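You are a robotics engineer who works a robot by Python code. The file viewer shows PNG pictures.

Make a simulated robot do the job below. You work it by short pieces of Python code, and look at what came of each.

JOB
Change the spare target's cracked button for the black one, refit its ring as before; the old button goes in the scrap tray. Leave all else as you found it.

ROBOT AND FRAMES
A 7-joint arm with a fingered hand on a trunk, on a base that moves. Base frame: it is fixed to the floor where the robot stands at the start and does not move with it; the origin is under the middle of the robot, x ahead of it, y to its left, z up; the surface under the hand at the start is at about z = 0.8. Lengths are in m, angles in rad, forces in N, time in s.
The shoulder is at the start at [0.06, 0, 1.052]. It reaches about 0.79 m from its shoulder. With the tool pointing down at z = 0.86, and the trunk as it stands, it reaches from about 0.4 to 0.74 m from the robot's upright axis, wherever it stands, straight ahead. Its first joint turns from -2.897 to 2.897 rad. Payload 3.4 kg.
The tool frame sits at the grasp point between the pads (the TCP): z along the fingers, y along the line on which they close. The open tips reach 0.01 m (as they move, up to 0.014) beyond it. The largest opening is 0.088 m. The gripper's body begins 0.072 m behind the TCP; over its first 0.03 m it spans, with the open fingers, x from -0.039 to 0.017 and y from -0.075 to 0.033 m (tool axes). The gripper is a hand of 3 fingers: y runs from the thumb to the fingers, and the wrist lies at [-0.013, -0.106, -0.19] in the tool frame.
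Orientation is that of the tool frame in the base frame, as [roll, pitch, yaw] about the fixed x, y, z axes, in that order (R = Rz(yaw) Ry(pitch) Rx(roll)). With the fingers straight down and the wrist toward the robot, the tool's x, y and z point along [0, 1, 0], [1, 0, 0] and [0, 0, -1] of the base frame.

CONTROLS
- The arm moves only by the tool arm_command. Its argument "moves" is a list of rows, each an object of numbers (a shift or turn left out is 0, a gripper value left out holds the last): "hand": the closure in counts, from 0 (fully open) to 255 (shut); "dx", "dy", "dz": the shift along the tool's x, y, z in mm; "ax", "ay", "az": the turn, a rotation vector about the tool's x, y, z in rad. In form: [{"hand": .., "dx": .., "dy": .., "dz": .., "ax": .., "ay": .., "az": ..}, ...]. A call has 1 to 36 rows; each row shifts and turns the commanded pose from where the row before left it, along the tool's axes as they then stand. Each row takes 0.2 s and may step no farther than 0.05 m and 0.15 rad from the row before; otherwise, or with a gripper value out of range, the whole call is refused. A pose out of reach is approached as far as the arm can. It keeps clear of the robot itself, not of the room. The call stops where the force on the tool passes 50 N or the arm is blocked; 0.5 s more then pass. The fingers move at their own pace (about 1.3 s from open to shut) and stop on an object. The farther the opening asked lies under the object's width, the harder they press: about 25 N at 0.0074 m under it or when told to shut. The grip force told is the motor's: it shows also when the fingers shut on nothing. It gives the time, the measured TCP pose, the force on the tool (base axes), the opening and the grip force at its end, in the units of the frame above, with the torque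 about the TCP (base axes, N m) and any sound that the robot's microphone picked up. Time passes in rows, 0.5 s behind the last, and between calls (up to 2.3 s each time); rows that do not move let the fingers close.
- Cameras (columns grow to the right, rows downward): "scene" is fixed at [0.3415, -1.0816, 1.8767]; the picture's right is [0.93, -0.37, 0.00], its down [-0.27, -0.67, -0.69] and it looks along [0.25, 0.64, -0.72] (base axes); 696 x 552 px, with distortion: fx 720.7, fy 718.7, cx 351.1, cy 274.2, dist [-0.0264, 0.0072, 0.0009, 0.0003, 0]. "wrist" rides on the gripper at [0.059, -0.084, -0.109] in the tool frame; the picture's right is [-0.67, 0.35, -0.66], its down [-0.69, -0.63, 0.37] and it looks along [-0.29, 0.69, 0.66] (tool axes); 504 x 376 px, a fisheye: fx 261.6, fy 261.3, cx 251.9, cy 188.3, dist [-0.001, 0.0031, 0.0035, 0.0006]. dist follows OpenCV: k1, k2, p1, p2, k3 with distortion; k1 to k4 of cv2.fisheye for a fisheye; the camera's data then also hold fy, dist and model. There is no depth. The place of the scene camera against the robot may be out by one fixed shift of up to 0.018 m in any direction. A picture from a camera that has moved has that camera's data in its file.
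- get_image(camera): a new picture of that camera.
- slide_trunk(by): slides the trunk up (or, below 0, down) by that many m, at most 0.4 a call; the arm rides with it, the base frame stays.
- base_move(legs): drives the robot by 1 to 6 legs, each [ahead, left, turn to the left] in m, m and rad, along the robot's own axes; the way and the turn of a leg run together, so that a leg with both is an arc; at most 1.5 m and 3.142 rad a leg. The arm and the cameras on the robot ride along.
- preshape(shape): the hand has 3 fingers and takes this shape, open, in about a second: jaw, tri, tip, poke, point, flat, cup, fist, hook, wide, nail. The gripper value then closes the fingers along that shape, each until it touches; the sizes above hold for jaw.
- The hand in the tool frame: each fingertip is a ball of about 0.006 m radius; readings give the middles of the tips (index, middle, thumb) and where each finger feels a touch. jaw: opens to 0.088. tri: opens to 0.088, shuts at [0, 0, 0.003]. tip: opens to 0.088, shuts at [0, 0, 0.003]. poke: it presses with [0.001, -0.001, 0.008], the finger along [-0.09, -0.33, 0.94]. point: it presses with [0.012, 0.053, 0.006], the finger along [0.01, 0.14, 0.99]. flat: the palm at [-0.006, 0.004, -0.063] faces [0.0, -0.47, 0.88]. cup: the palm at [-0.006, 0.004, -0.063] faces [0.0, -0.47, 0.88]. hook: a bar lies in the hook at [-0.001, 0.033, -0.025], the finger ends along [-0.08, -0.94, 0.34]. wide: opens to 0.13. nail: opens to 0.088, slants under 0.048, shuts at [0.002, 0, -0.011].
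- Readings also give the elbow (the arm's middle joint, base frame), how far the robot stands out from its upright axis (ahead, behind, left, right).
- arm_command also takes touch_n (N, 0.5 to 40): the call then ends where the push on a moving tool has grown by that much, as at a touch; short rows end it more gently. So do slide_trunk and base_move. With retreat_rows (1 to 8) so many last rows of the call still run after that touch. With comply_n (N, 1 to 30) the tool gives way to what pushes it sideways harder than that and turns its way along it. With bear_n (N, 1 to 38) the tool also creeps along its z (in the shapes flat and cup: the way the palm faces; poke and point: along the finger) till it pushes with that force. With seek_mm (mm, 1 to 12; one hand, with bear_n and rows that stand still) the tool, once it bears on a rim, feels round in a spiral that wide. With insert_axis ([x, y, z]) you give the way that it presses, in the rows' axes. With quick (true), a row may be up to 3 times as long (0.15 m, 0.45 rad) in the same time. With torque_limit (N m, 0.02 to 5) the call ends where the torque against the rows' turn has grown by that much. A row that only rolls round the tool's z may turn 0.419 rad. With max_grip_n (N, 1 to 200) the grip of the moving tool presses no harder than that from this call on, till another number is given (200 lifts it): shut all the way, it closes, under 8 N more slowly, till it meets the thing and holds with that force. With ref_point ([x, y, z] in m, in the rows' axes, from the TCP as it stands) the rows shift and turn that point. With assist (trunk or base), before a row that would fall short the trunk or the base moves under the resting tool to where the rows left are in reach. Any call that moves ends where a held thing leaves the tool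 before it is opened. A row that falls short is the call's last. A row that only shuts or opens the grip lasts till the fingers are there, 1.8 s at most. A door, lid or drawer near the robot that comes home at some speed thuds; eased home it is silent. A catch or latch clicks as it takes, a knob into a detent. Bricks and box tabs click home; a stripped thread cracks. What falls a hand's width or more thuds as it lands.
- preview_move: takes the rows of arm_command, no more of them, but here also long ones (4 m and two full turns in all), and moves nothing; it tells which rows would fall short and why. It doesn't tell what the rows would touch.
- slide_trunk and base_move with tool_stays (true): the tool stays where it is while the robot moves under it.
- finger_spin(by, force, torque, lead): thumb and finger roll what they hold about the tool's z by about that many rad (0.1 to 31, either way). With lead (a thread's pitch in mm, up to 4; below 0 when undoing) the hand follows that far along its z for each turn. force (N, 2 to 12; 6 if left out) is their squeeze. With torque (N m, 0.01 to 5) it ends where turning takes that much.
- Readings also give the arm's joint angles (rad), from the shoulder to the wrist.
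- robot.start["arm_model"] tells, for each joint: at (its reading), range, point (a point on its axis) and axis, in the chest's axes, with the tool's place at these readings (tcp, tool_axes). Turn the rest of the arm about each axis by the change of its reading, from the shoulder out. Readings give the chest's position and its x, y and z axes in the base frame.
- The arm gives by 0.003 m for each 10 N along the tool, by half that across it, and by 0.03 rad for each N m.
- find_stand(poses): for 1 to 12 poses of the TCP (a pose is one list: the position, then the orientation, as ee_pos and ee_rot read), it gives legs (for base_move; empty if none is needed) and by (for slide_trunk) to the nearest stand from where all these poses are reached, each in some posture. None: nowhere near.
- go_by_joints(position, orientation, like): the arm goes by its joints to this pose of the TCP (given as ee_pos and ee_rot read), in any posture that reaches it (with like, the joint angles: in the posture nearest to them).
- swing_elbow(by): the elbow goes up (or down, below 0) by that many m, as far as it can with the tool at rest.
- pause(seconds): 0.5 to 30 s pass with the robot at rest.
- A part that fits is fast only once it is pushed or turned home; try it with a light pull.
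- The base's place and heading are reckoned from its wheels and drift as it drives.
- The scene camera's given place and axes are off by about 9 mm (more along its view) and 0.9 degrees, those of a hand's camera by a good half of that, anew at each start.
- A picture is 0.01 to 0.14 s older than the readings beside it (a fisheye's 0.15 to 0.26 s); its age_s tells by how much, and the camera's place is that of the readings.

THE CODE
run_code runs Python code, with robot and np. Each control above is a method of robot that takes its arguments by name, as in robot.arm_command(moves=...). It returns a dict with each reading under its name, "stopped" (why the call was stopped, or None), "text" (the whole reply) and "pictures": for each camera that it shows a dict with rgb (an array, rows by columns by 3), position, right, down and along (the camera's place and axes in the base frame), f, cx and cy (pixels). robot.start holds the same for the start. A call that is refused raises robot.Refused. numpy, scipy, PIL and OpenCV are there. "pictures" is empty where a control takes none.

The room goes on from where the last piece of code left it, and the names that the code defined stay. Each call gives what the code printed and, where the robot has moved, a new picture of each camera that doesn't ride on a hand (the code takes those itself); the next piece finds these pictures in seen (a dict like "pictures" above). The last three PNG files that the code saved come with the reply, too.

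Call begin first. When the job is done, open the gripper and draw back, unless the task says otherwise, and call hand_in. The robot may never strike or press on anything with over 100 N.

Request:
begin()

```text
The code runs in /workdir/runs/start0.
clock: 0.0
ee_pos: [0.4655, -0.0084, 1.0195]
ee_rot: [-3.14, 0.0, 1.571]
force: [-0.1, 0.1, -0.8]
torque: [-0.01, 0.03, 0.02]
grip_width: 0.0876
finger_force: 0.0
shape: jaw
fingertips: [[0.0049, 0.049, 0.0019], [-0.0086, 0.0499, 0.0028], [-0.0012, -0.05, 0.0014]]
joint angles: [-0.079, -0.108, -0.141, 2.133, 0.056, 0.473, -0.11]
elbow: [0.0652, -0.0023, 1.3166]
trunk travel left (down, up): [-0.525, 0.065]
robot x, y, heading: [0.0009, -0.0007, 0.003]
stands out: [0.529, 0.245, 0.241, 0.236]
chest position: [0.0002, 0.0004, 1.0519]
chest axes: [[1.0, 0.0, 0.0005], [0.0, 1.0, -0.0005], [-0.0005, 0.0005, 1.0]]
at 0 s; pictures: scene
```

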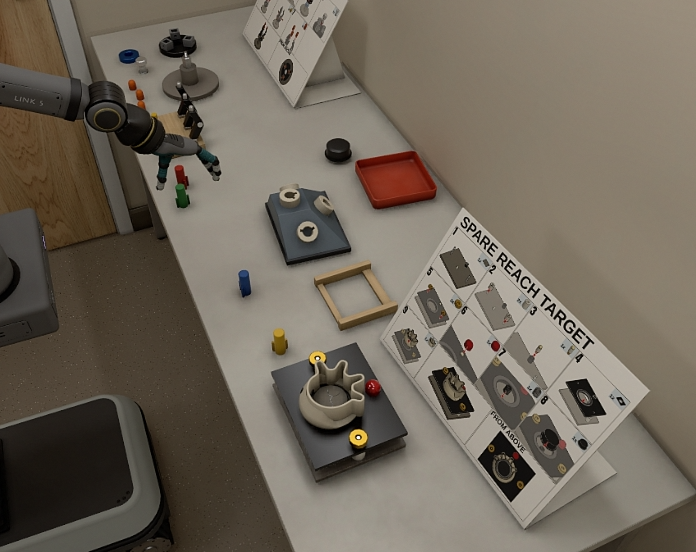

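```python
from PIL import Image
import cv2
print(robot.start.keys())
print({k:v for k,v in robot.start.items() if k not in('pictures',)})
s=robot.get_image(camera='scene')
print(s.keys())
p=s['pictures']['scene']
print({k:v for k,v in p.items() if k!='rgb'})
im=Image.fromarray(p['rgb'])
im.crop((370,190,670,540)).resize((1200,1400),Image.LANCZOS).save('poster.png')
im.crop((250,310,430,490)).resize((1080,1080),Image.LANCZOS).save('t.png')
w=robot.get_image(camera='wrist')['pictures']['wrist']
print({k:v for k,v in w.items() if k!='rgb'})
Image.fromarray(w['rgb']).resize((1008,752),Image.LANCZOS).save('w.png')
```

```text
dict_keys(['stopped', 'text', 'clock', 'ee_pos', 'ee_rot', 'force', 'torque', 'grip_width', 'finger_force', 'shape', 'fingertips', 'joint angles', 'elbow', 'trunk travel left (down, up)', 'robot x, y, heading', 'stands out', 'chest position', 'chest axes', 'pictures', 'arm_model'])
{'stopped': None, 'text': 'clock: 0.0\nee_pos: [0.4655, -0.0084, 1.0195]\nee_rot: [-3.14, 0.0, 1.571]\nforce: [-0.1, 0.1, -0.8]\ntorque: [-0.01, 0.03, 0.02]\ngrip_width: 0.0876\nfinger_force: 0.0\nshape: jaw\nfingertips: [[0.0049, 0.049, 0.0019], [-0.0086, 0.0499, 0.0028], [-0.0012, -0.05, 0.0014]]\njoint angles: [-0.079, -0.108, -0.141, 2.133, 0.056, 0.473, -0.11]\nelbow: [0.0652, -0.0023, 1.3166]\ntrunk travel left (down, up): [-0.525, 0.065]\nrobot x, y, heading: [0.0009, -0.0007, 0.003]\nstands out: [0.529, 0.245, 0.241, 0.236]\nchest position: [0.0002, 0.0004, 1.0519]\nchest axes: [[1.0, 0.0, 0.0005], [0.0, 1.0, -0.0005], [-0.0005, 0.0005, 1.0]]', 'clock': 0.0, 'ee_pos': [0.4655, -0.0084, 1.0195], 'ee_rot': [-3.14, 0.0, 1.571], 'force': [-0.1, 0.1, -0.8], 'torque': [-0.01, 0.03, 0.02], 'grip_width': 0.0876, 'finger_force': 0.0, 'shape': 'jaw', 'fingertips': [[0.0049, 0.049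, 0.0019], [-0.0086, 0.0499, 0.0028], [-0.0012, -0.05, 0.0014]], 'joint angles': [-0.079, -0.108, -0.141, 2.133, 0.056, 0.473, -0.11], 'elbow': [0.0652, -0.0023, 1.3166], 'trunk travel left (down, up)': [-0.525, 0.065], 'robot x, y, heading': [0.0009, -0.0007, 0.003], 'stands out': [0.529, 0.245, 0.241, 0.236], 'chest position': [0.0002, 0.0004, 1.0519], 'chest axes': [[1.0, 0.0, 0.0005], [0.0, 1.0, -0.0005], [-0.0005, 0.0005, 1.0]], 'arm_model': {'at': [-0.07819, -0.10838, -0.1419, 2.13209, 0.05637, 0.47264, -0.10978], 'range': [[-2.86234, 2.86234], [-1.46608, 2.05949], [-2.56563, 2.56563], [0.03491, 2.56563], [-2.86234, 2.86234], [-2.00713, 2.00713], [-3.00197, 3.00197]], 'point': [[0.0604, -0.0005, -0.1532], [0.0605, -0.0005, 0.0003], [0.0521, -0.0012, 0.078], [0.0666, -0.0051, 0.2628], [0.1707, -0.0114, 0.25], [0.3602, -0.0219, 0.1572], [0.4023, -0.0219, 0.1013]], 'axis': [[-0.0005, 0.0005, -1.0], [-0.078, 0.9969, 0.0005], [-0.1073, -0.0089, 0.9942], [0.0629, 0.9979, 0.0158], [0.8971, -0.0496, -0.4391], [0.0875, 0.994, 0.0663], [0.6015, 0.0004, -0.7989]], 'slides': [False, False, False, False, False, False, False], 'tcp': [0.466, -0.0091, -0.0326], 'tool_axes': [[0.0, 1.0, 0.0005], [1.0, 0.0, -0.0004], [-0.0004, 0.0005, -1.0]]}}
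dict_keys(['stopped', 'text', 'taken', 'pictures'])
{'position': array([ 0.3415, -1.0816,  1.8767]), 'right': array([ 0.9295, -0.3688,  0.    ]), 'down': array([-0.2669, -0.6726, -0.6902]), 'along': array([ 0.2545,  0.6416, -0.7236]), 'f': 720.7, 'cx': 351.1, 'cy': 274.2, 'fy': 718.7, 'dist': array([-0.0264,  0.0072,  0.0009,  0.0003,  0.    ]), 'model': 'radial', 'age_s': 0.098}
{'position': array([0.3797, 0.0521, 1.1282]), 'right': array([ 0.3486, -0.6696,  0.6558]), 'down': array([-0.6288, -0.6859, -0.3662]), 'along': array([ 0.695 , -0.2847, -0.6602]), 'f': 261.6, 'cx': 251.9, 'cy': 188.3, 'fy': 261.3, 'dist': array([-0.001 ,  0.0031,  0.0035,  0.0006]), 'model': 'fisheye', 'age_s': 0.245}
at 0 s; pictures: poster.png, t.png, w.png
```

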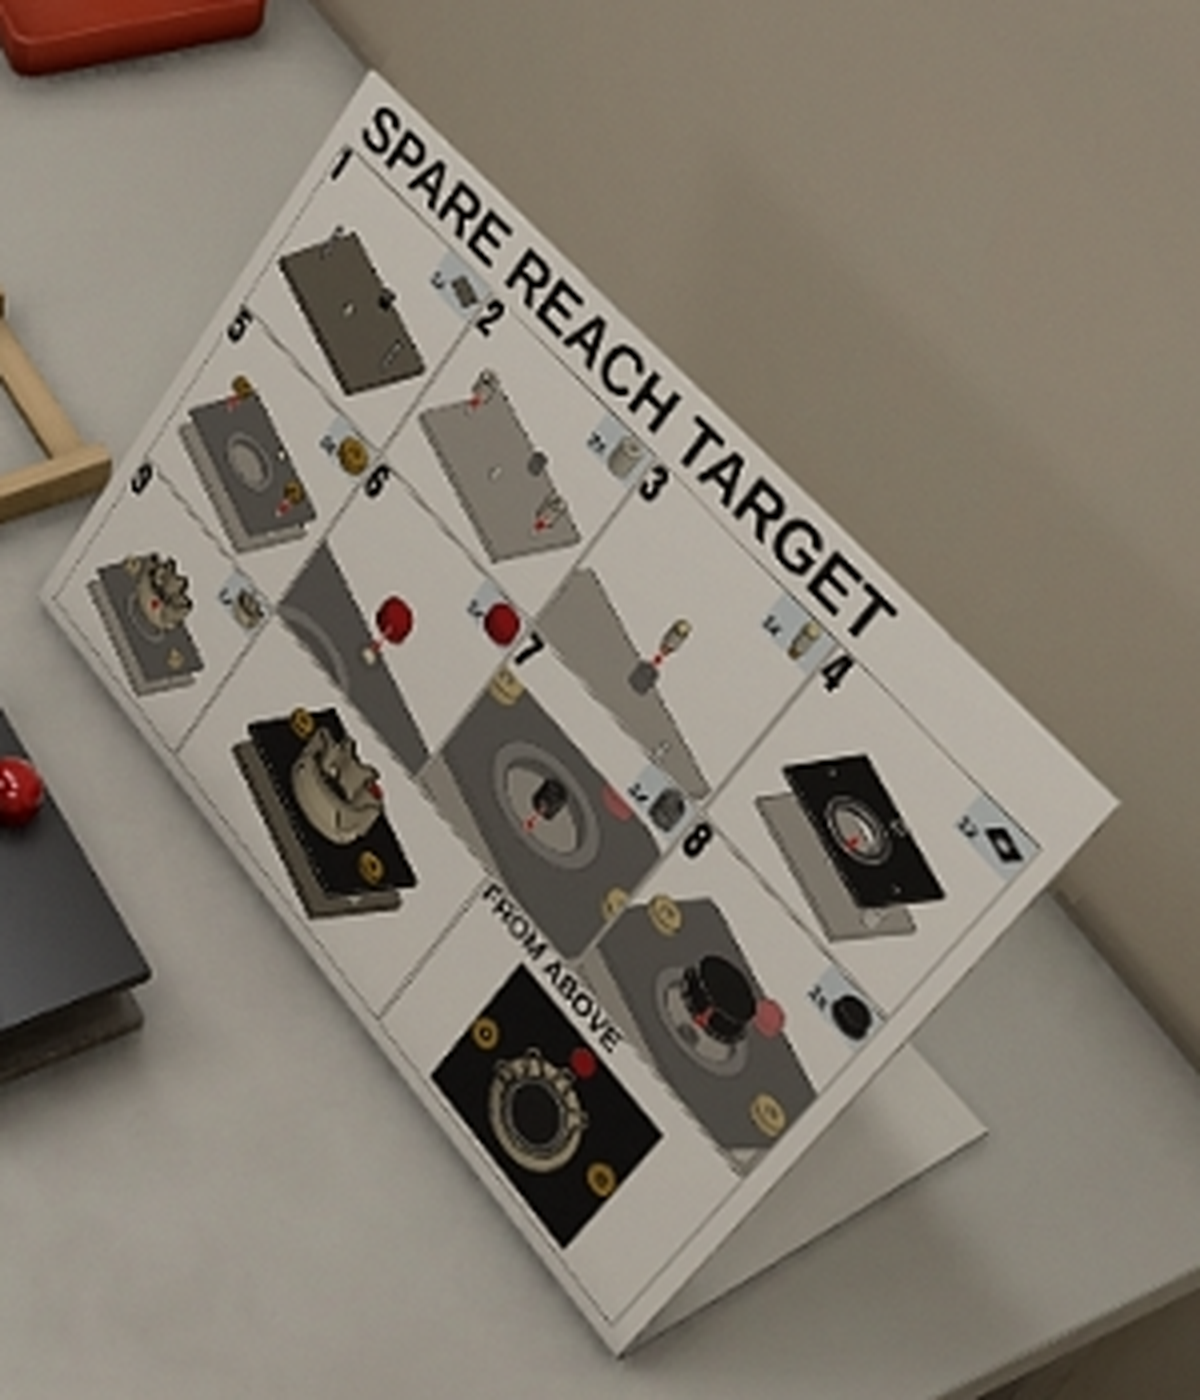

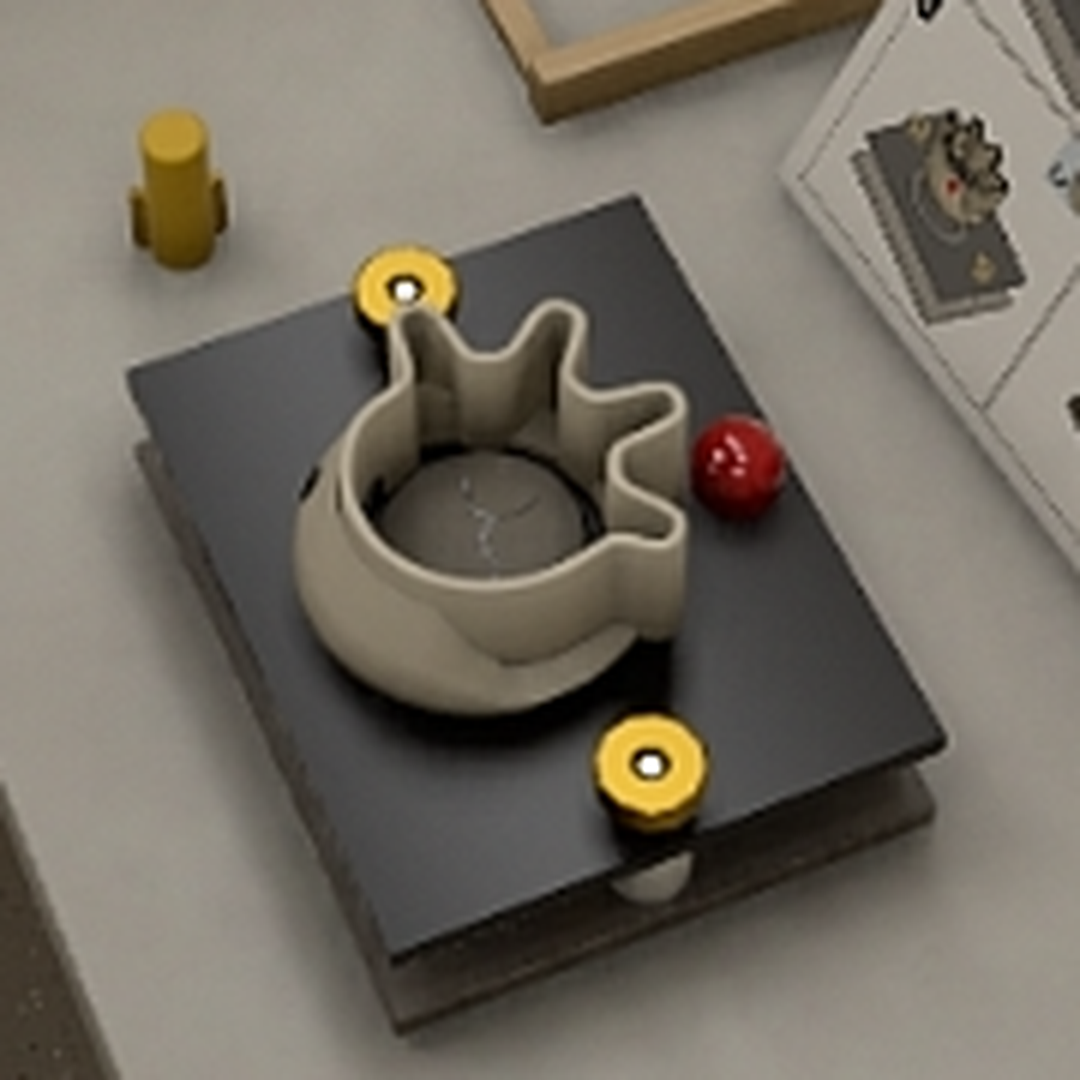

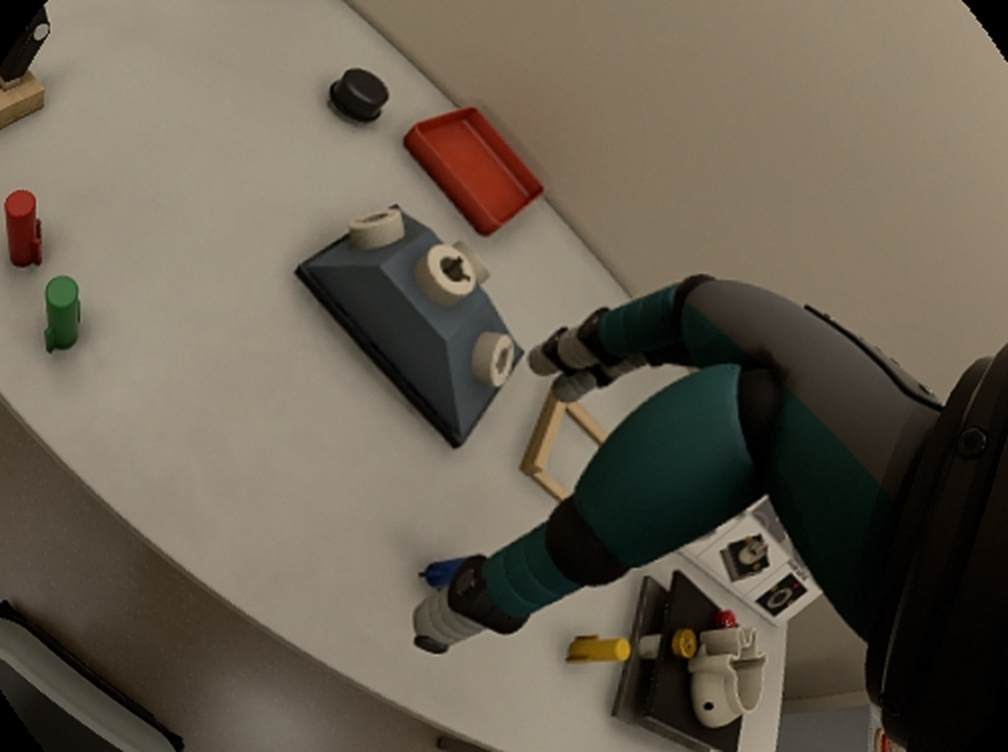

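```python
from scipy.spatial.transform import Rotation as Rot
def Kmat(p): return np.array([[p['f'],0,p['cx']],[0,p['fy'],p['cy']],[0,0,1.]])
def Rc(p):
    M=np.array([p['right'],p['down'],p['along']]).T
    u,_,v=np.linalg.svd(M); return u@v
def ray(p,uv):
    uv=np.array(uv,float).reshape(-1,1,2)
    if p['model']=='fisheye':
        x=(uv[:,0,0]-p['cx'])/p['f']; y=(uv[:,0,1]-p['cy'])/p['fy']
        td=np.hypot(x,y); t=td.copy(); k=p['dist']
        for _ in range(10): t=td/(1+k[0]*t**2+k[1]*t**4+k[2]*t**6+k[3]*t**8)
        s_=np.sin(t)/np.maximum(td,1e-9)
        d=np.c_[x*s_,y*s_,np.cos(t)]
    else:
        n=cv2.undistortPoints(uv,Kmat(p),np.array(p['dist'])).reshape(-1,2)
        d=np.c_[n,np.ones(len(n))]
    d=d@Rc(p).T
    return d/np.linalg.norm(d,axis=1)[:,None]
def onz(p,uv,z):
    d=ray(p,uv); o=np.array(p['position'])
    r=o+d*((z-o[2])/d[:,2])[:,None]
    return r[0] if len(r)==1 else r
def proj(p,P):
    P=np.array(P,float).reshape(-1,3)
    c=(P-p['position'])@Rc(p)
    if p['model']=='fisheye':
        r=np.hypot(c[:,0],c[:,1]); t=np.arctan2(r,c[:,2]); k=p['dist']
        td=t*(1+k[0]*t**2+k[1]*t**4+k[2]*t**6+k[3]*t**8)
        s_=td/np.maximum(r,1e-9)
        return np.c_[p['cx']+p['f']*c[:,0]*s_,p['cy']+p['fy']*c[:,1]*s_]
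    return cv2.projectPoints(c,np.zeros(3),np.zeros(3),Kmat(p),np.array(p['dist']))[0].reshape(-1,2)
def tri(obs):
    A=np.zeros((3,3));b=np.zeros(3)
    for p,uv in obs:
        d=ray(p,uv)[0];M=np.eye(3)-np.outer(d,d);A+=M;b+=M@p['position']
    X=np.linalg.solve(A,b)
    return X,[np.round(proj(p,X)[0]-uv,1) for p,uv in obs]
def crop(p,box,sc,fn):
    im=Image.fromarray(p['rgb']).crop(box); im.resize((im.width*sc,im.height*sc),Image.BICUBIC).save(fn)
S0=p; W0=w
np.set_printoptions(precision=4,suppress=True)
for n,uv,z in [('ring',(331,384),0.86),('btn',(338,147),0.82),('tray',(396,180),.8),('nutL',(317,358),.84),('nutR',(358,437),.84),('led',(373,387),.84),('yellowpeg',(280,352),.8),('frame',(355,296),.8),('posterBL',(381,340),.8),('posterBR',(525,528),.8),('plate',(317,481),.8),('edge1',(150,195),.8),('edge2',(293,550),.8)]:
    print(n,onz(S0,uv,z))
print(tri([(S0,(338,144)),(W0,(182.5,42.5))]))
print(tri([(S0,(317.5,358)),(W0,(343,321.5))]))
print(tri([(S0,(373,387)),(W0,(363,310))]))
print(tri([(S0,(279,332)),(W0,(311,324))]))
print(tri([(S0,(288,265)),(W0,(228,223))]))
crop(S0,(300,120,450,220),7,'a.png')
```

```text
ring [ 0.5718 -0.4083  0.86  ]
btn [0.8422 0.2672 0.82  ]
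tray [0.9325 0.1205 0.8   ]
nutL [ 0.5728 -0.3331  0.84  ]
nutR [ 0.5805 -0.5096  0.84  ]
led [ 0.6417 -0.4277  0.84  ]
yellowpeg [ 0.5221 -0.2655  0.8   ]
frame [ 0.7051 -0.1862  0.8   ]
posterBL [ 0.7091 -0.3088  0.8   ]
posterBR [ 0.7697 -0.7325  0.8   ]
plate [ 0.4974 -0.5386  0.8   ]
edge1 [0.3813 0.281  0.8   ]
edge2 [ 0.4249 -0.6326  0.8   ]
(array([0.822 , 0.2158, 0.8583]), [array([-0.4,  3.8]), array([ 1.2, -4.2])])
(array([ 0.572 , -0.3516,  0.8683]), [array([ 2.1, -1.7]), array([-0.9,  2.3])])
(array([ 0.6393, -0.4386,  0.8601]), [array([ 1.5, -1.4]), array([-0.6,  1.5])])
(array([ 0.5294, -0.2668,  0.8632]), [array([ 2.6, -1.9]), array([-1.4,  3.3])])
(array([ 0.6049, -0.073 ,  0.8232]), [array([ 1.1, -1.3]), array([-0.9,  2.1])])
at 0 s; pictures: a.png
```

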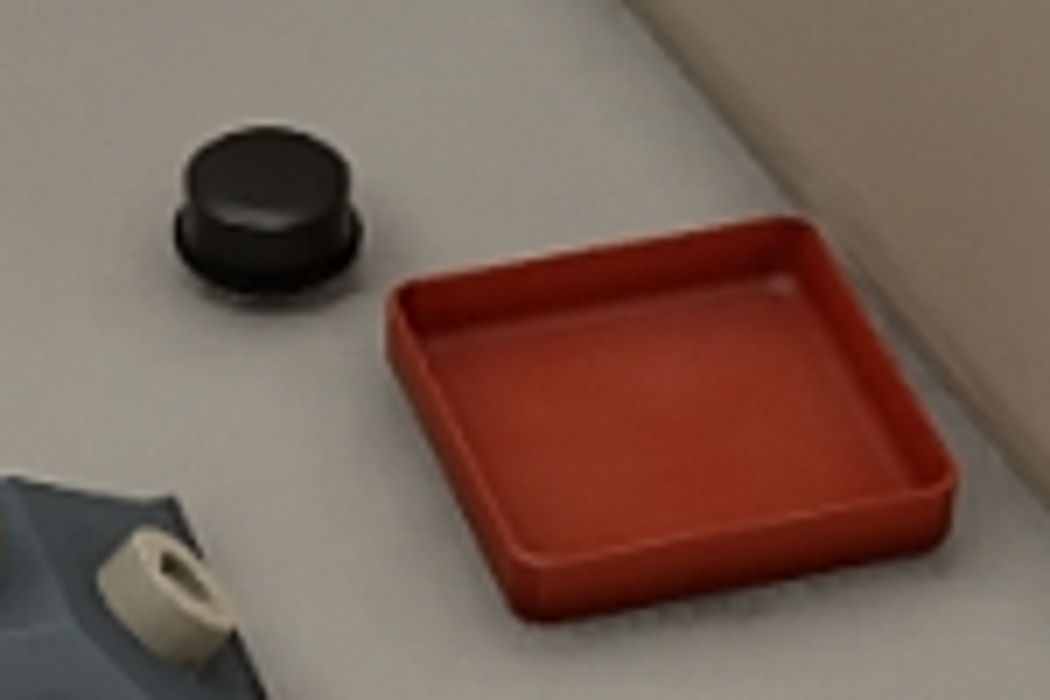

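```python
def RM(rpy): return Rot.from_euler('xyz',rpy).as_matrix()
def RPY(R): return Rot.from_matrix(R).as_euler('xyz').tolist()
RD=np.array([[0,1,0],[1,0,0],[0,0,-1.]]).T
def Rz(a): return Rot.from_rotvec([0,0,a]).as_matrix()
def Ry(a): return Rot.from_rotvec([0,a,0]).as_matrix()
def Rx(a): return Rot.from_rotvec([a,0,0]).as_matrix()
ST={'r':robot.start}
def upd(r):
    ST['r']=r; return r
def pose():
    r=ST['r']; return np.array(r['ee_pos']),RM(r['ee_rot'])
def brief(r=None):
    r=r or ST['r']
    print('t',r.get('clock'),'pos',r['ee_pos'],'rot',r['ee_rot'],'F',r['force'],'T',r['torque'],'w',r['grip_width'],'ff',r['finger_force'],'stop',r['stopped'])
    for k in r:
        if k not in robot.start and k!='pictures': print('  ',k,':',r[k])
def rows_between(P0,R0,P1,R1,step=0.03,astep=0.1,hand=None,nmin=1):
    rv=Rot.from_matrix(R0.T@R1).as_rotvec()
    n=int(max(nmin,np.ceil(np.linalg.norm(P1-P0)/step),np.ceil(np.linalg.norm(rv)/astep)))
    rows=[];R=R0.copy();dR=Rot.from_rotvec(rv/n).as_matrix()
    for i in range(n):
        d=R.T@((P1-P0)/n)*1000
        row=dict(dx=float(d[0]),dy=float(d[1]),dz=float(d[2]),ax=float(rv[0]/n),ay=float(rv[1]/n),az=float(rv[2]/n))
        if hand is not None: row['hand']=hand
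        rows.append(row);R=R@dR
    return rows
def goto(P,R=None,step=0.03,astep=0.1,hand=None,quiet=False,**kw):
    P0,R0=pose()
    if R is None: R=R0
    rows=rows_between(P0,R0,np.array(P,float),R,step,astep,hand)
    while rows:
        r=upd(robot.arm_command(moves=rows[:36],**kw)); rows=rows[36:]
        if r['stopped']: break
    if not quiet: brief(r)
    return r
def prev(P,R):
    P0,R0=pose()
    r=robot.preview_move(moves=rows_between(P0,R0,np.array(P,float),R,0.05,0.15)); print(r['text'])
def wpic(fn='w.png',sc=2):
    w=robot.get_image(camera='wrist')['pictures']['wrist']
    if fn: Image.fromarray(w['rgb']).resize((504*sc,376*sc),Image.BICUBIC).save(fn)
    return w
def spic(): return robot.get_image(camera='scene')['pictures']['scene']
print(RPY(RD))
print(onz(S0,[(150,440),(160,500),(120,400)],0.3))
for poses in ([[0.575,-0.42,0.86]],[[0.83,0.23,0.82]],[[0.91,0.09,0.83]],[[0.575,-0.42,0.86],[0.83,0.23,0.82],[0.91,0.09,0.83]]):
    print(robot.find_stand(poses=[q+RPY(RD) for q in poses])['text'])
prev([0.52,-0.40,1.0],RD)
```

```text
[3.141592653589793, 0.0, 1.5707963267948966]
[[ 0.2212 -0.0297  0.3   ]
 [ 0.2124 -0.1975  0.3   ]
 [ 0.1709  0.1171  0.3   ]]
legs: [[0.075, -0.15, 0.0]]
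by: 0.0
legs: [[0.3, 0.0, 0.0]]
by: -0.2
legs: [[0.375, 0.0, 0.0]]
by: -0.2
legs: [[0.375, -0.075, 0.0]]
by: -0.2
every row is in reach
fingertips at the last pose, as now bent (base frame): [[0.569, -0.396, 0.998], [0.57, -0.41, 0.997], [0.47, -0.401, 0.999]]
at 0 s; pictures: scene
```

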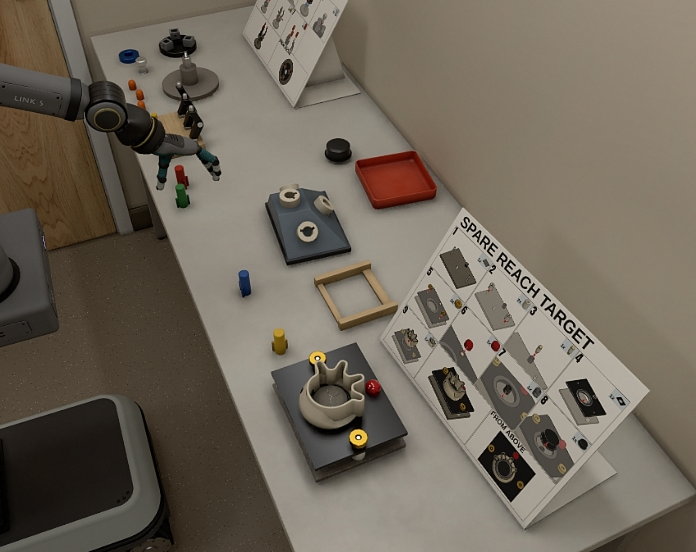

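```python
goto([0.50,-0.36,1.02],RD)
W1=wpic()
```

```text
t 3.0 pos [0.5001, -0.3611, 1.0174] rot [-3.14, -0.001, 1.571] F [0.4, 0.0, 0.0] T [-0.01, 0.0, 0.0] w 0.0877 ff 0.1 stop None
   joints allow a turn about the tool's z of : [2.094, -0.349]
at 3 s; pictures: scene, w.png
```

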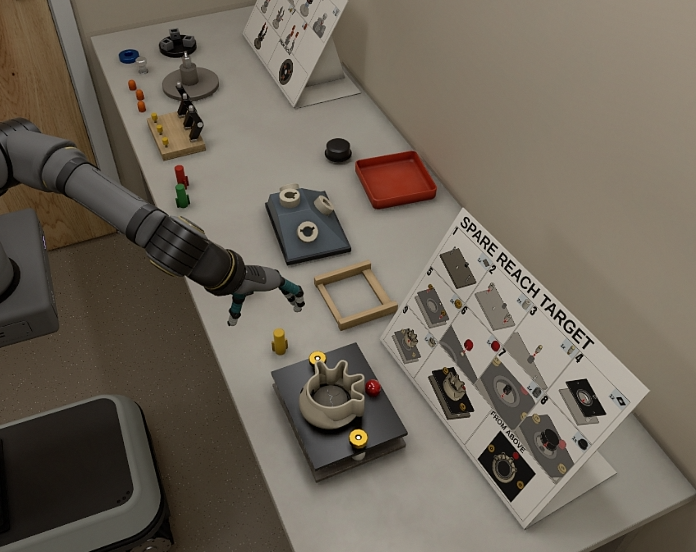

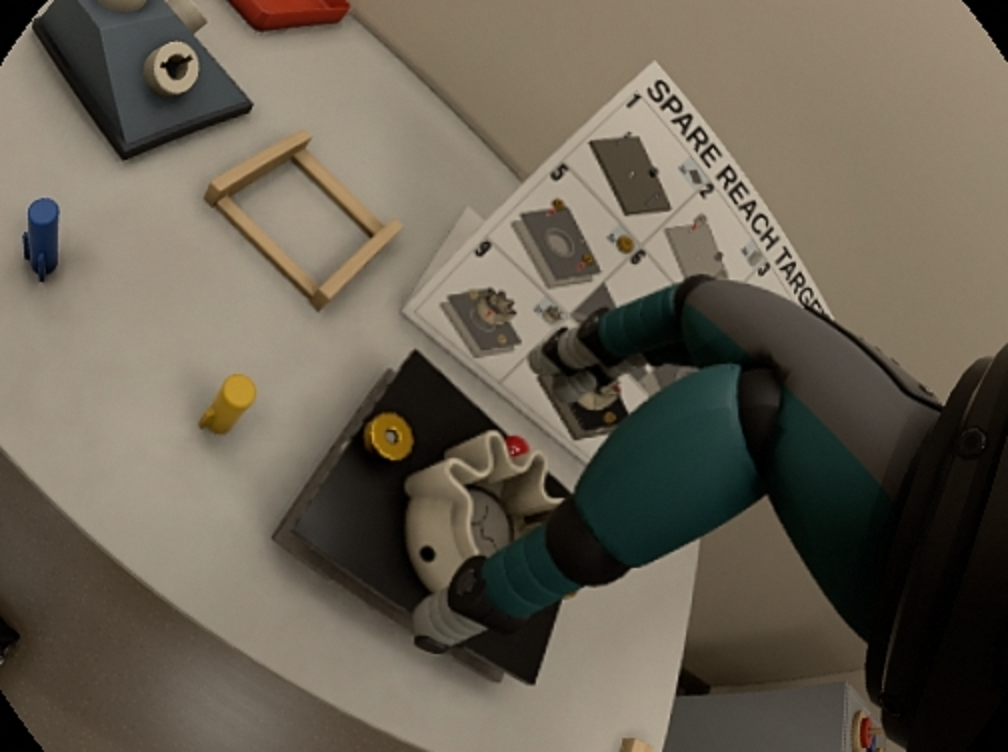

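```python
print(onz(W1,[(360,350),(430,345)],0.5), onz(W1,[(317,373)],0.82))
r=upd(robot.base_move(legs=[[0.06,-0.30,0]],tool_stays=True)); print(r['text'])
goto([0.50,-0.50,1.0],RD)
W2=wpic()
```

```text
[[ 0.8215 -1.49    0.5   ]
 [ 1.3245 -3.0297  0.5   ]] [ 0.5154 -0.7316  0.82  ]
clock: 9.7
ee_pos: [0.4982, -0.358, 1.0192]
ee_rot: [3.141, 0.003, 1.567]
force: [-0.1, -0.1, 0.3]
torque: [0.01, -0.01, 0.01]
grip_width: 0.0877
finger_force: 0.1
shape: jaw
fingertips: [[0.0049, 0.049, 0.0019], [-0.0086, 0.0499, 0.0028], [-0.0012, -0.05, 0.0014]]
joint angles: [0.08, -0.169, -0.168, 2.196, 0.262, 0.497, -0.445]
elbow: [0.1076, -0.3039, 1.3138]
trunk travel left (down, up): [-0.525, 0.065]
robot x, y, heading: [0.062, -0.2977, -0.006]
stands out: [0.504, 0.254, 0.26, 0.259]
chest position: [0.058, -0.2967, 1.0516]
chest axes: [[1.0, -0.0031, 0.0006], [0.0031, 1.0, -0.0005], [-0.0006, 0.0005, 1.0]]
t 11.2 pos [0.5005, -0.5012, 0.9977] rot [-3.141, -0.003, 1.569] F [0.4, 0.6, 0.2] T [-0.01, 0.01, 0.06] w 0.0877 ff 0.1 stop None
   joints allow a turn about the tool's z of : [0.349, -2.094]
at 11 s; pictures: scene, w.png
```

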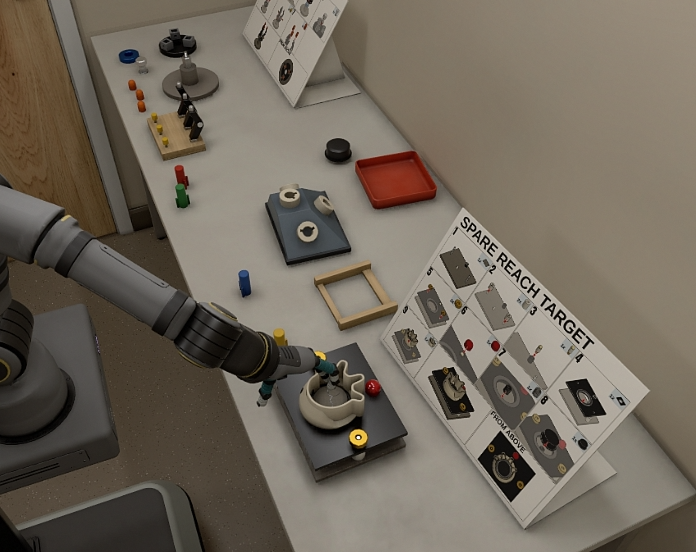

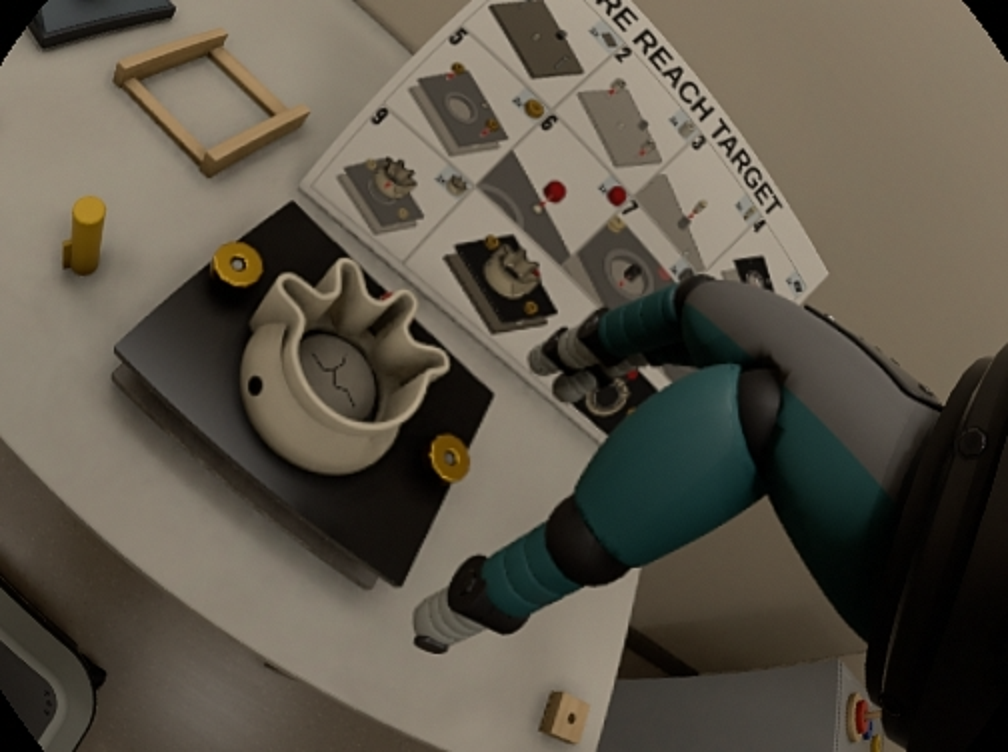

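```python
for n,a,b in [('nutL',(391,436),(237,264)),('eye',(428,553),(255,385)),('plateFL',(274,537),(115,350)),('plateBL',(416,349),(293,201)),('plateFR',(533,683),(401,586)),('posterBL',(402,310),(299,187))]:
    print(n,tri([(W1,np.array(a)/2),(W2,np.array(b)/2)]))
VIEWS={}
def view(name,P,R,fn=None,**kw):
    r=goto(P,R,**kw)
    w=wpic(fn or name+'.png'); w['tp']=np.array(r['ee_pos']); w['tR']=RM(r['ee_rot']); VIEWS[name]=w; return w
W2['tp'],W2['tR']=pose(); VIEWS['W2']=W2
view('v3',[0.60,-0.52,1.0],RD)
view('v4',[0.61,-0.46,0.98],Rz(0.6)@RD)
view('v5',[0.53,-0.49,0.98],Rz(-0.6)@RD)
```

```text
nutL (array([ 0.5929, -0.3702,  0.8529]), [array([-0.3,  0.3]), array([ 0.3, -0.3])])
eye (array([ 0.5432, -0.4291,  0.8579]), [array([-0.2,  0.3]), array([ 0.3, -0.3])])
plateFL (array([ 0.5079, -0.3539,  0.8208]), [array([ 2.8, -2.8]), array([-3.2,  2.8])])
plateBL (array([ 0.6757, -0.3518,  0.8364]), [array([-0.1,  0.1]), array([ 0.2, -0.1])])
plateFR (array([ 0.5182, -0.5681,  0.8325]), [array([-0.1,  0.1]), array([ 0.1, -0.2])])
posterBL (array([ 0.7381, -0.3282,  0.7889]), [array([-0.4,  0.3]), array([ 0.4, -0.4])])
t 12.7 pos [0.6002, -0.5212, 1.0] rot [-3.14, -0.001, 1.568] F [-0.6, 1.0, 0.2] T [-0.04, 0.02, -0.04] w 0.0877 ff 0.0 stop None
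   joints allow a turn about the tool's z of : [2.269, -1.047]
t 14.5 pos [0.6103, -0.4579, 0.9813] rot [3.136, 0.005, 2.178] F [0.0, -0.3, 0.3] T [0.0, -0.01, 0.0] w 0.0877 ff 0.1 stop None
   joints allow a turn about the tool's z of : [2.793, -0.873]
t 17.6 pos [0.5294, -0.4906, 0.9792] rot [3.14, 0.005, 0.968] F [-0.5, 0.6, 0.0] T [-0.01, 0.02, 0.04] w 0.0877 ff 0.1 stop None
   joints allow a turn about the tool's z of : [2.269, 0.0]
at 18 s; pictures: scene, v3.png, v4.png, v5.png
```

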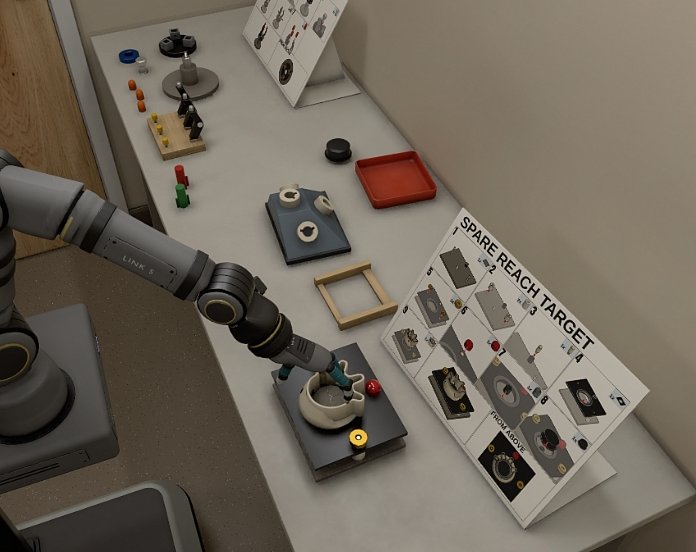

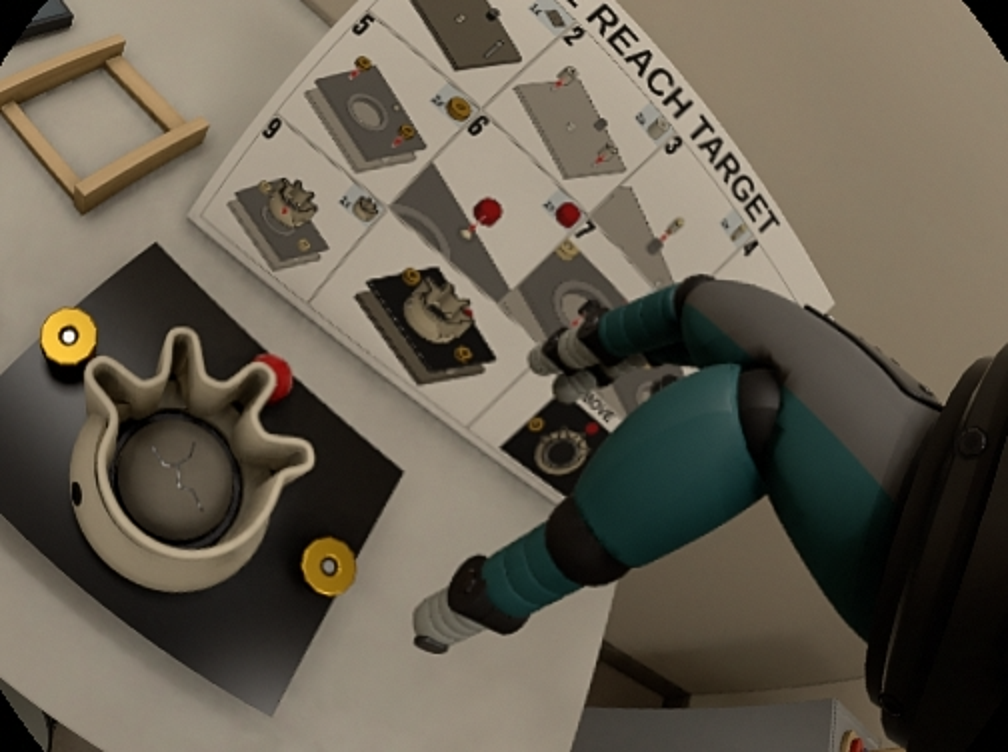

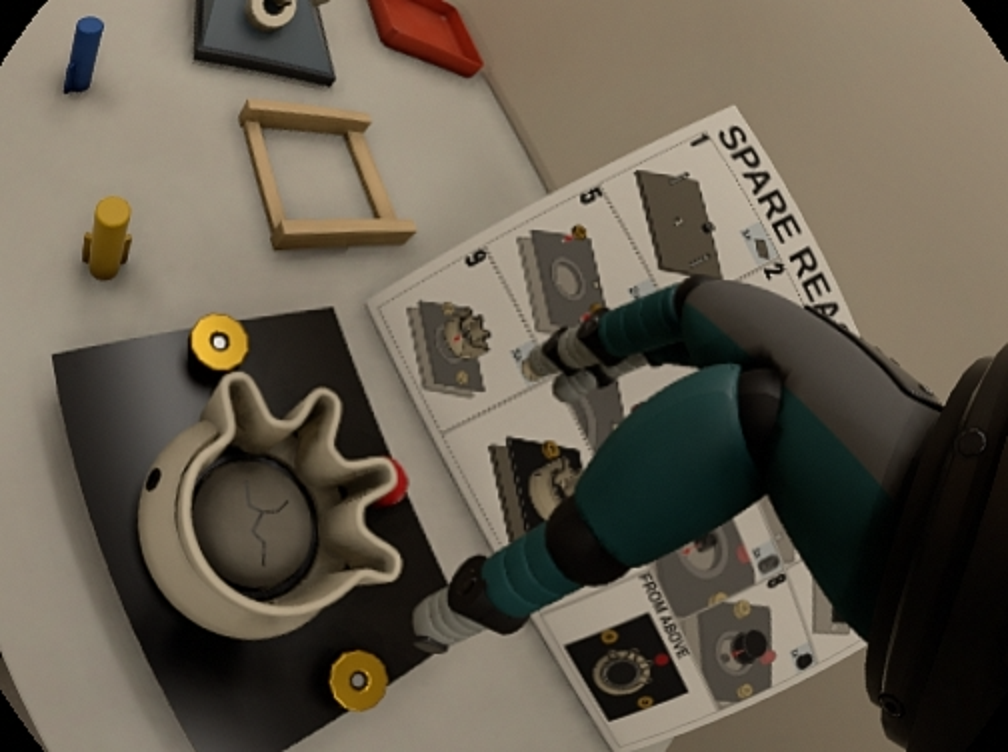

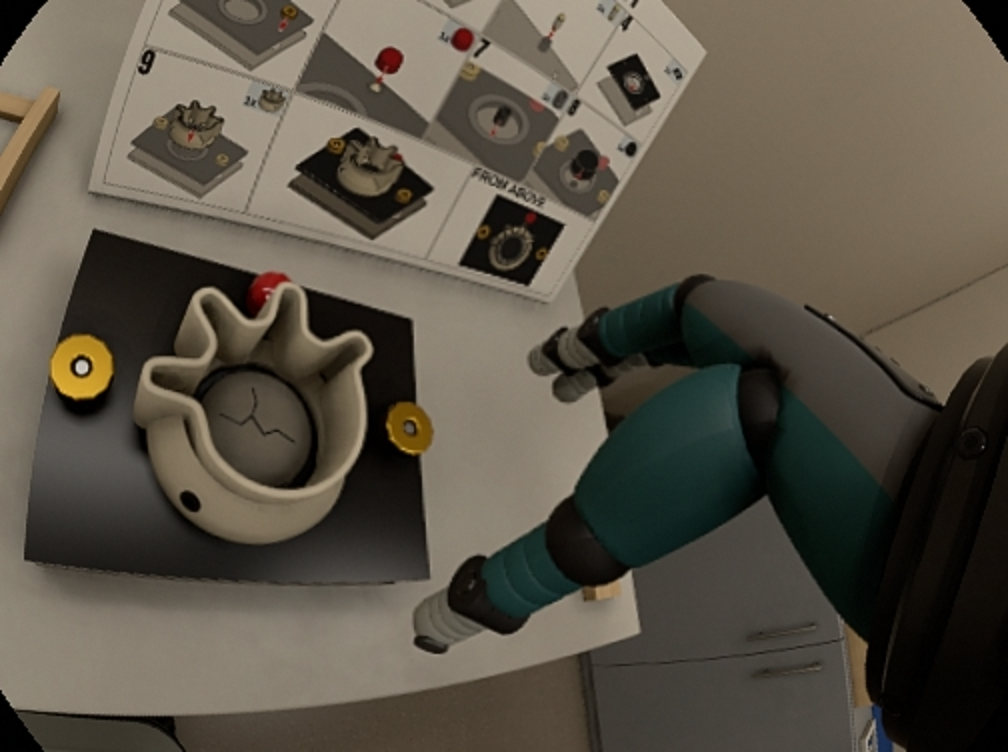

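```python
crop(VIEWS['v3'],(100,70,260,200),7,'a.png')
crop(VIEWS['v5'],(210,20,340,150),8,'b.png')
crop(VIEWS['v4'],(60,150,220,350),6,'c.png')
```

```text
at 18 s; pictures: a.png, b.png, c.png
```

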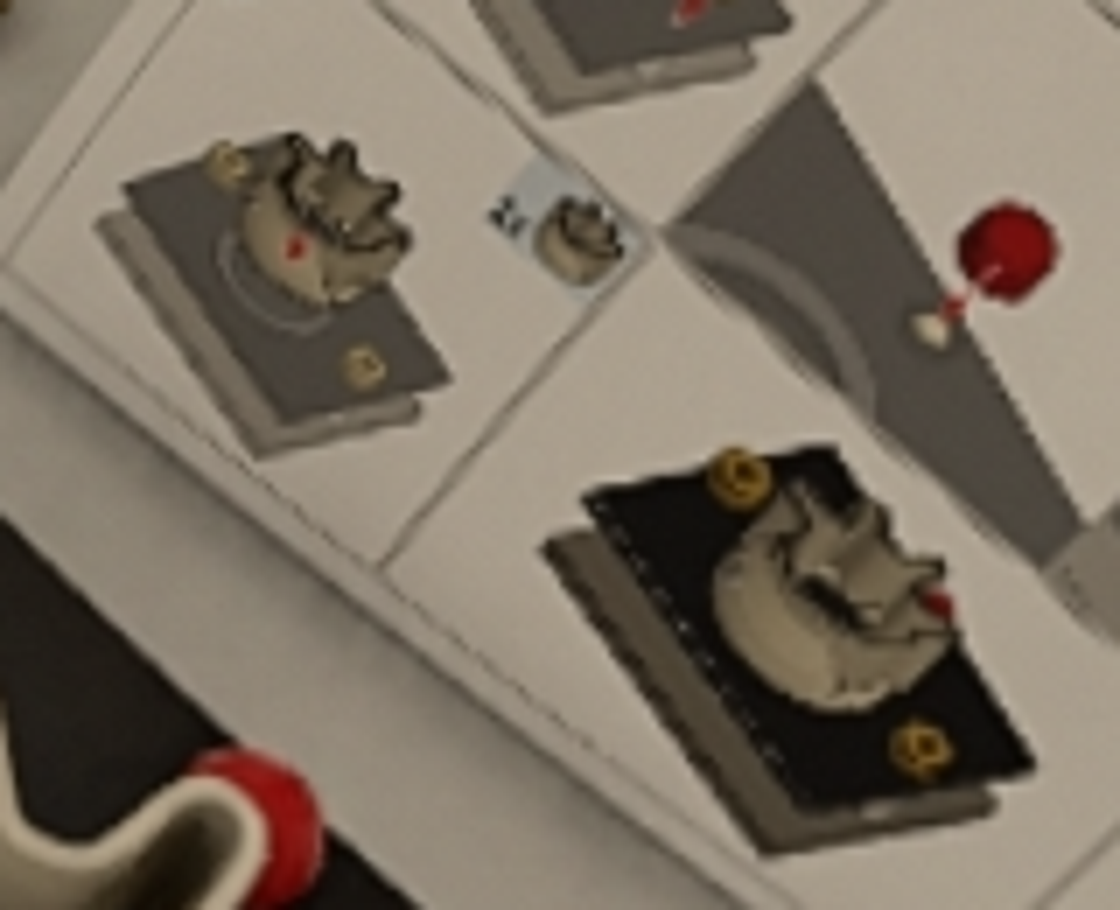

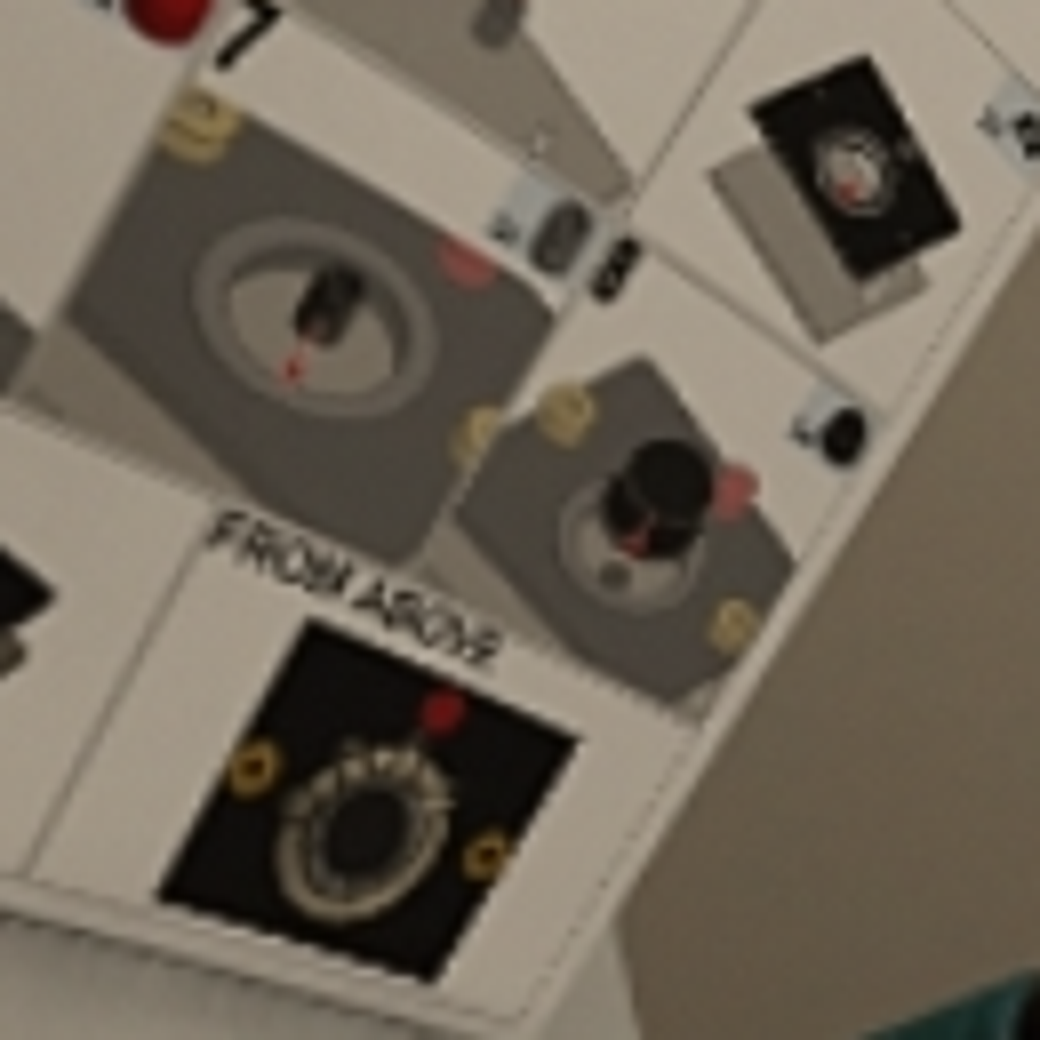

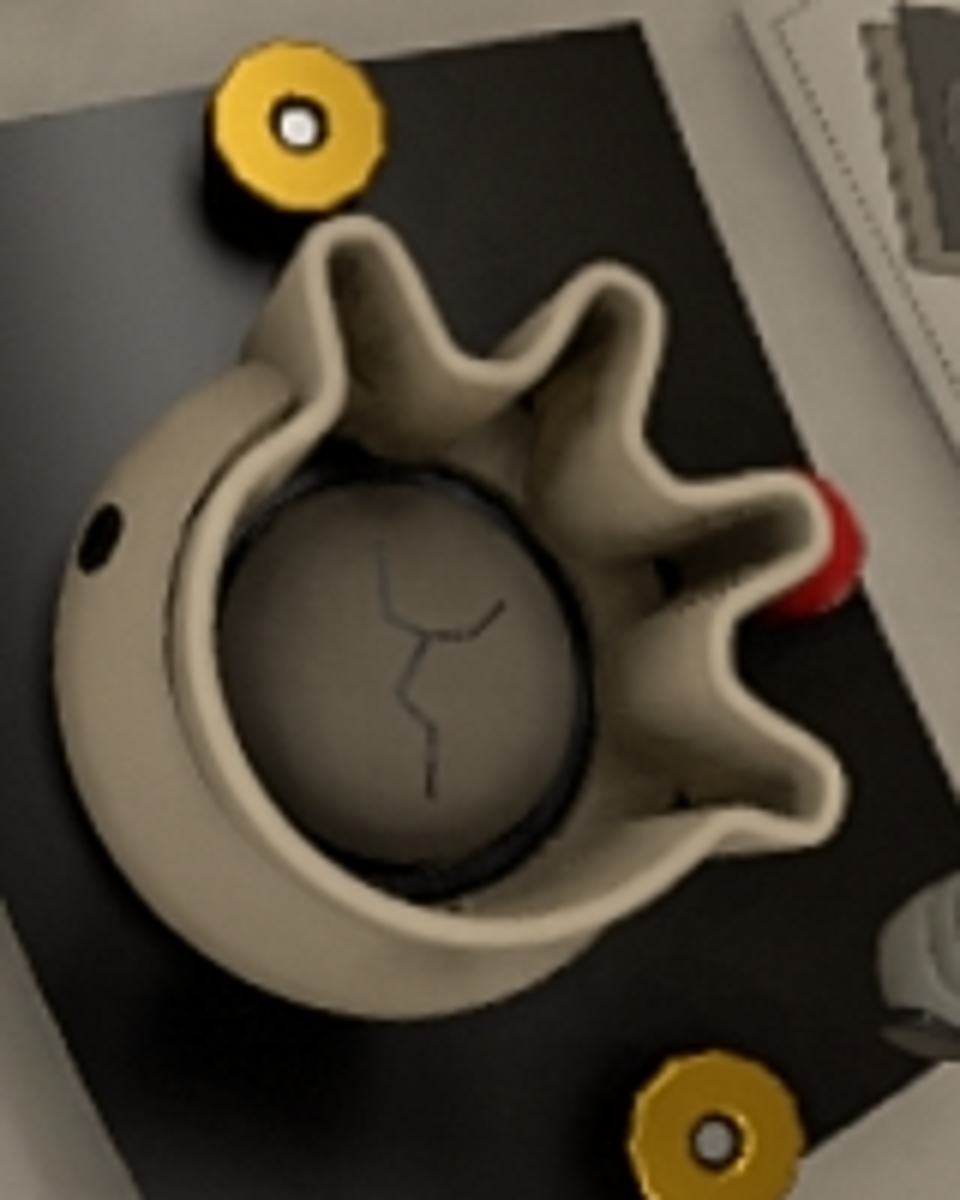

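```python
view('v6',[0.56,-0.49,0.97],Ry(-0.5)@RD)
view('v7',[0.50,-0.50,0.93],Ry(-0.75)@RD)
view('v8',[0.58,-0.53,0.99],Rx(0.45)@RD)
```

```text
t 19.7 pos [0.5598, -0.4893, 0.9703] rot [2.639, -0.004, 1.57] F [0.3, -0.4, -0.5] T [-0.01, -0.03, -0.01] w 0.0877 ff 0.0 stop None
   joints allow a turn about the tool's z of : [0.524, -3.142]
t 20.9 pos [0.4994, -0.5007, 0.929] rot [2.394, 0.001, 1.573] F [-0.4, 0.2, 0.7] T [0.0, 0.0, -0.01] w 0.0877 ff 0.0 stop None
   joints allow a turn about the tool's z of : [0.698, -0.698]
t 23.3 pos [0.5806, -0.5307, 0.9907] rot [-3.138, -0.446, 1.568] F [-0.2, -0.2, 0.4] T [0.02, -0.03, 0.0] w 0.0877 ff 0.0 stop None
   joints allow a turn about the tool's z of : [2.094, -0.873]
at 23 s; pictures: scene, v6.png, v7.png, v8.png
```

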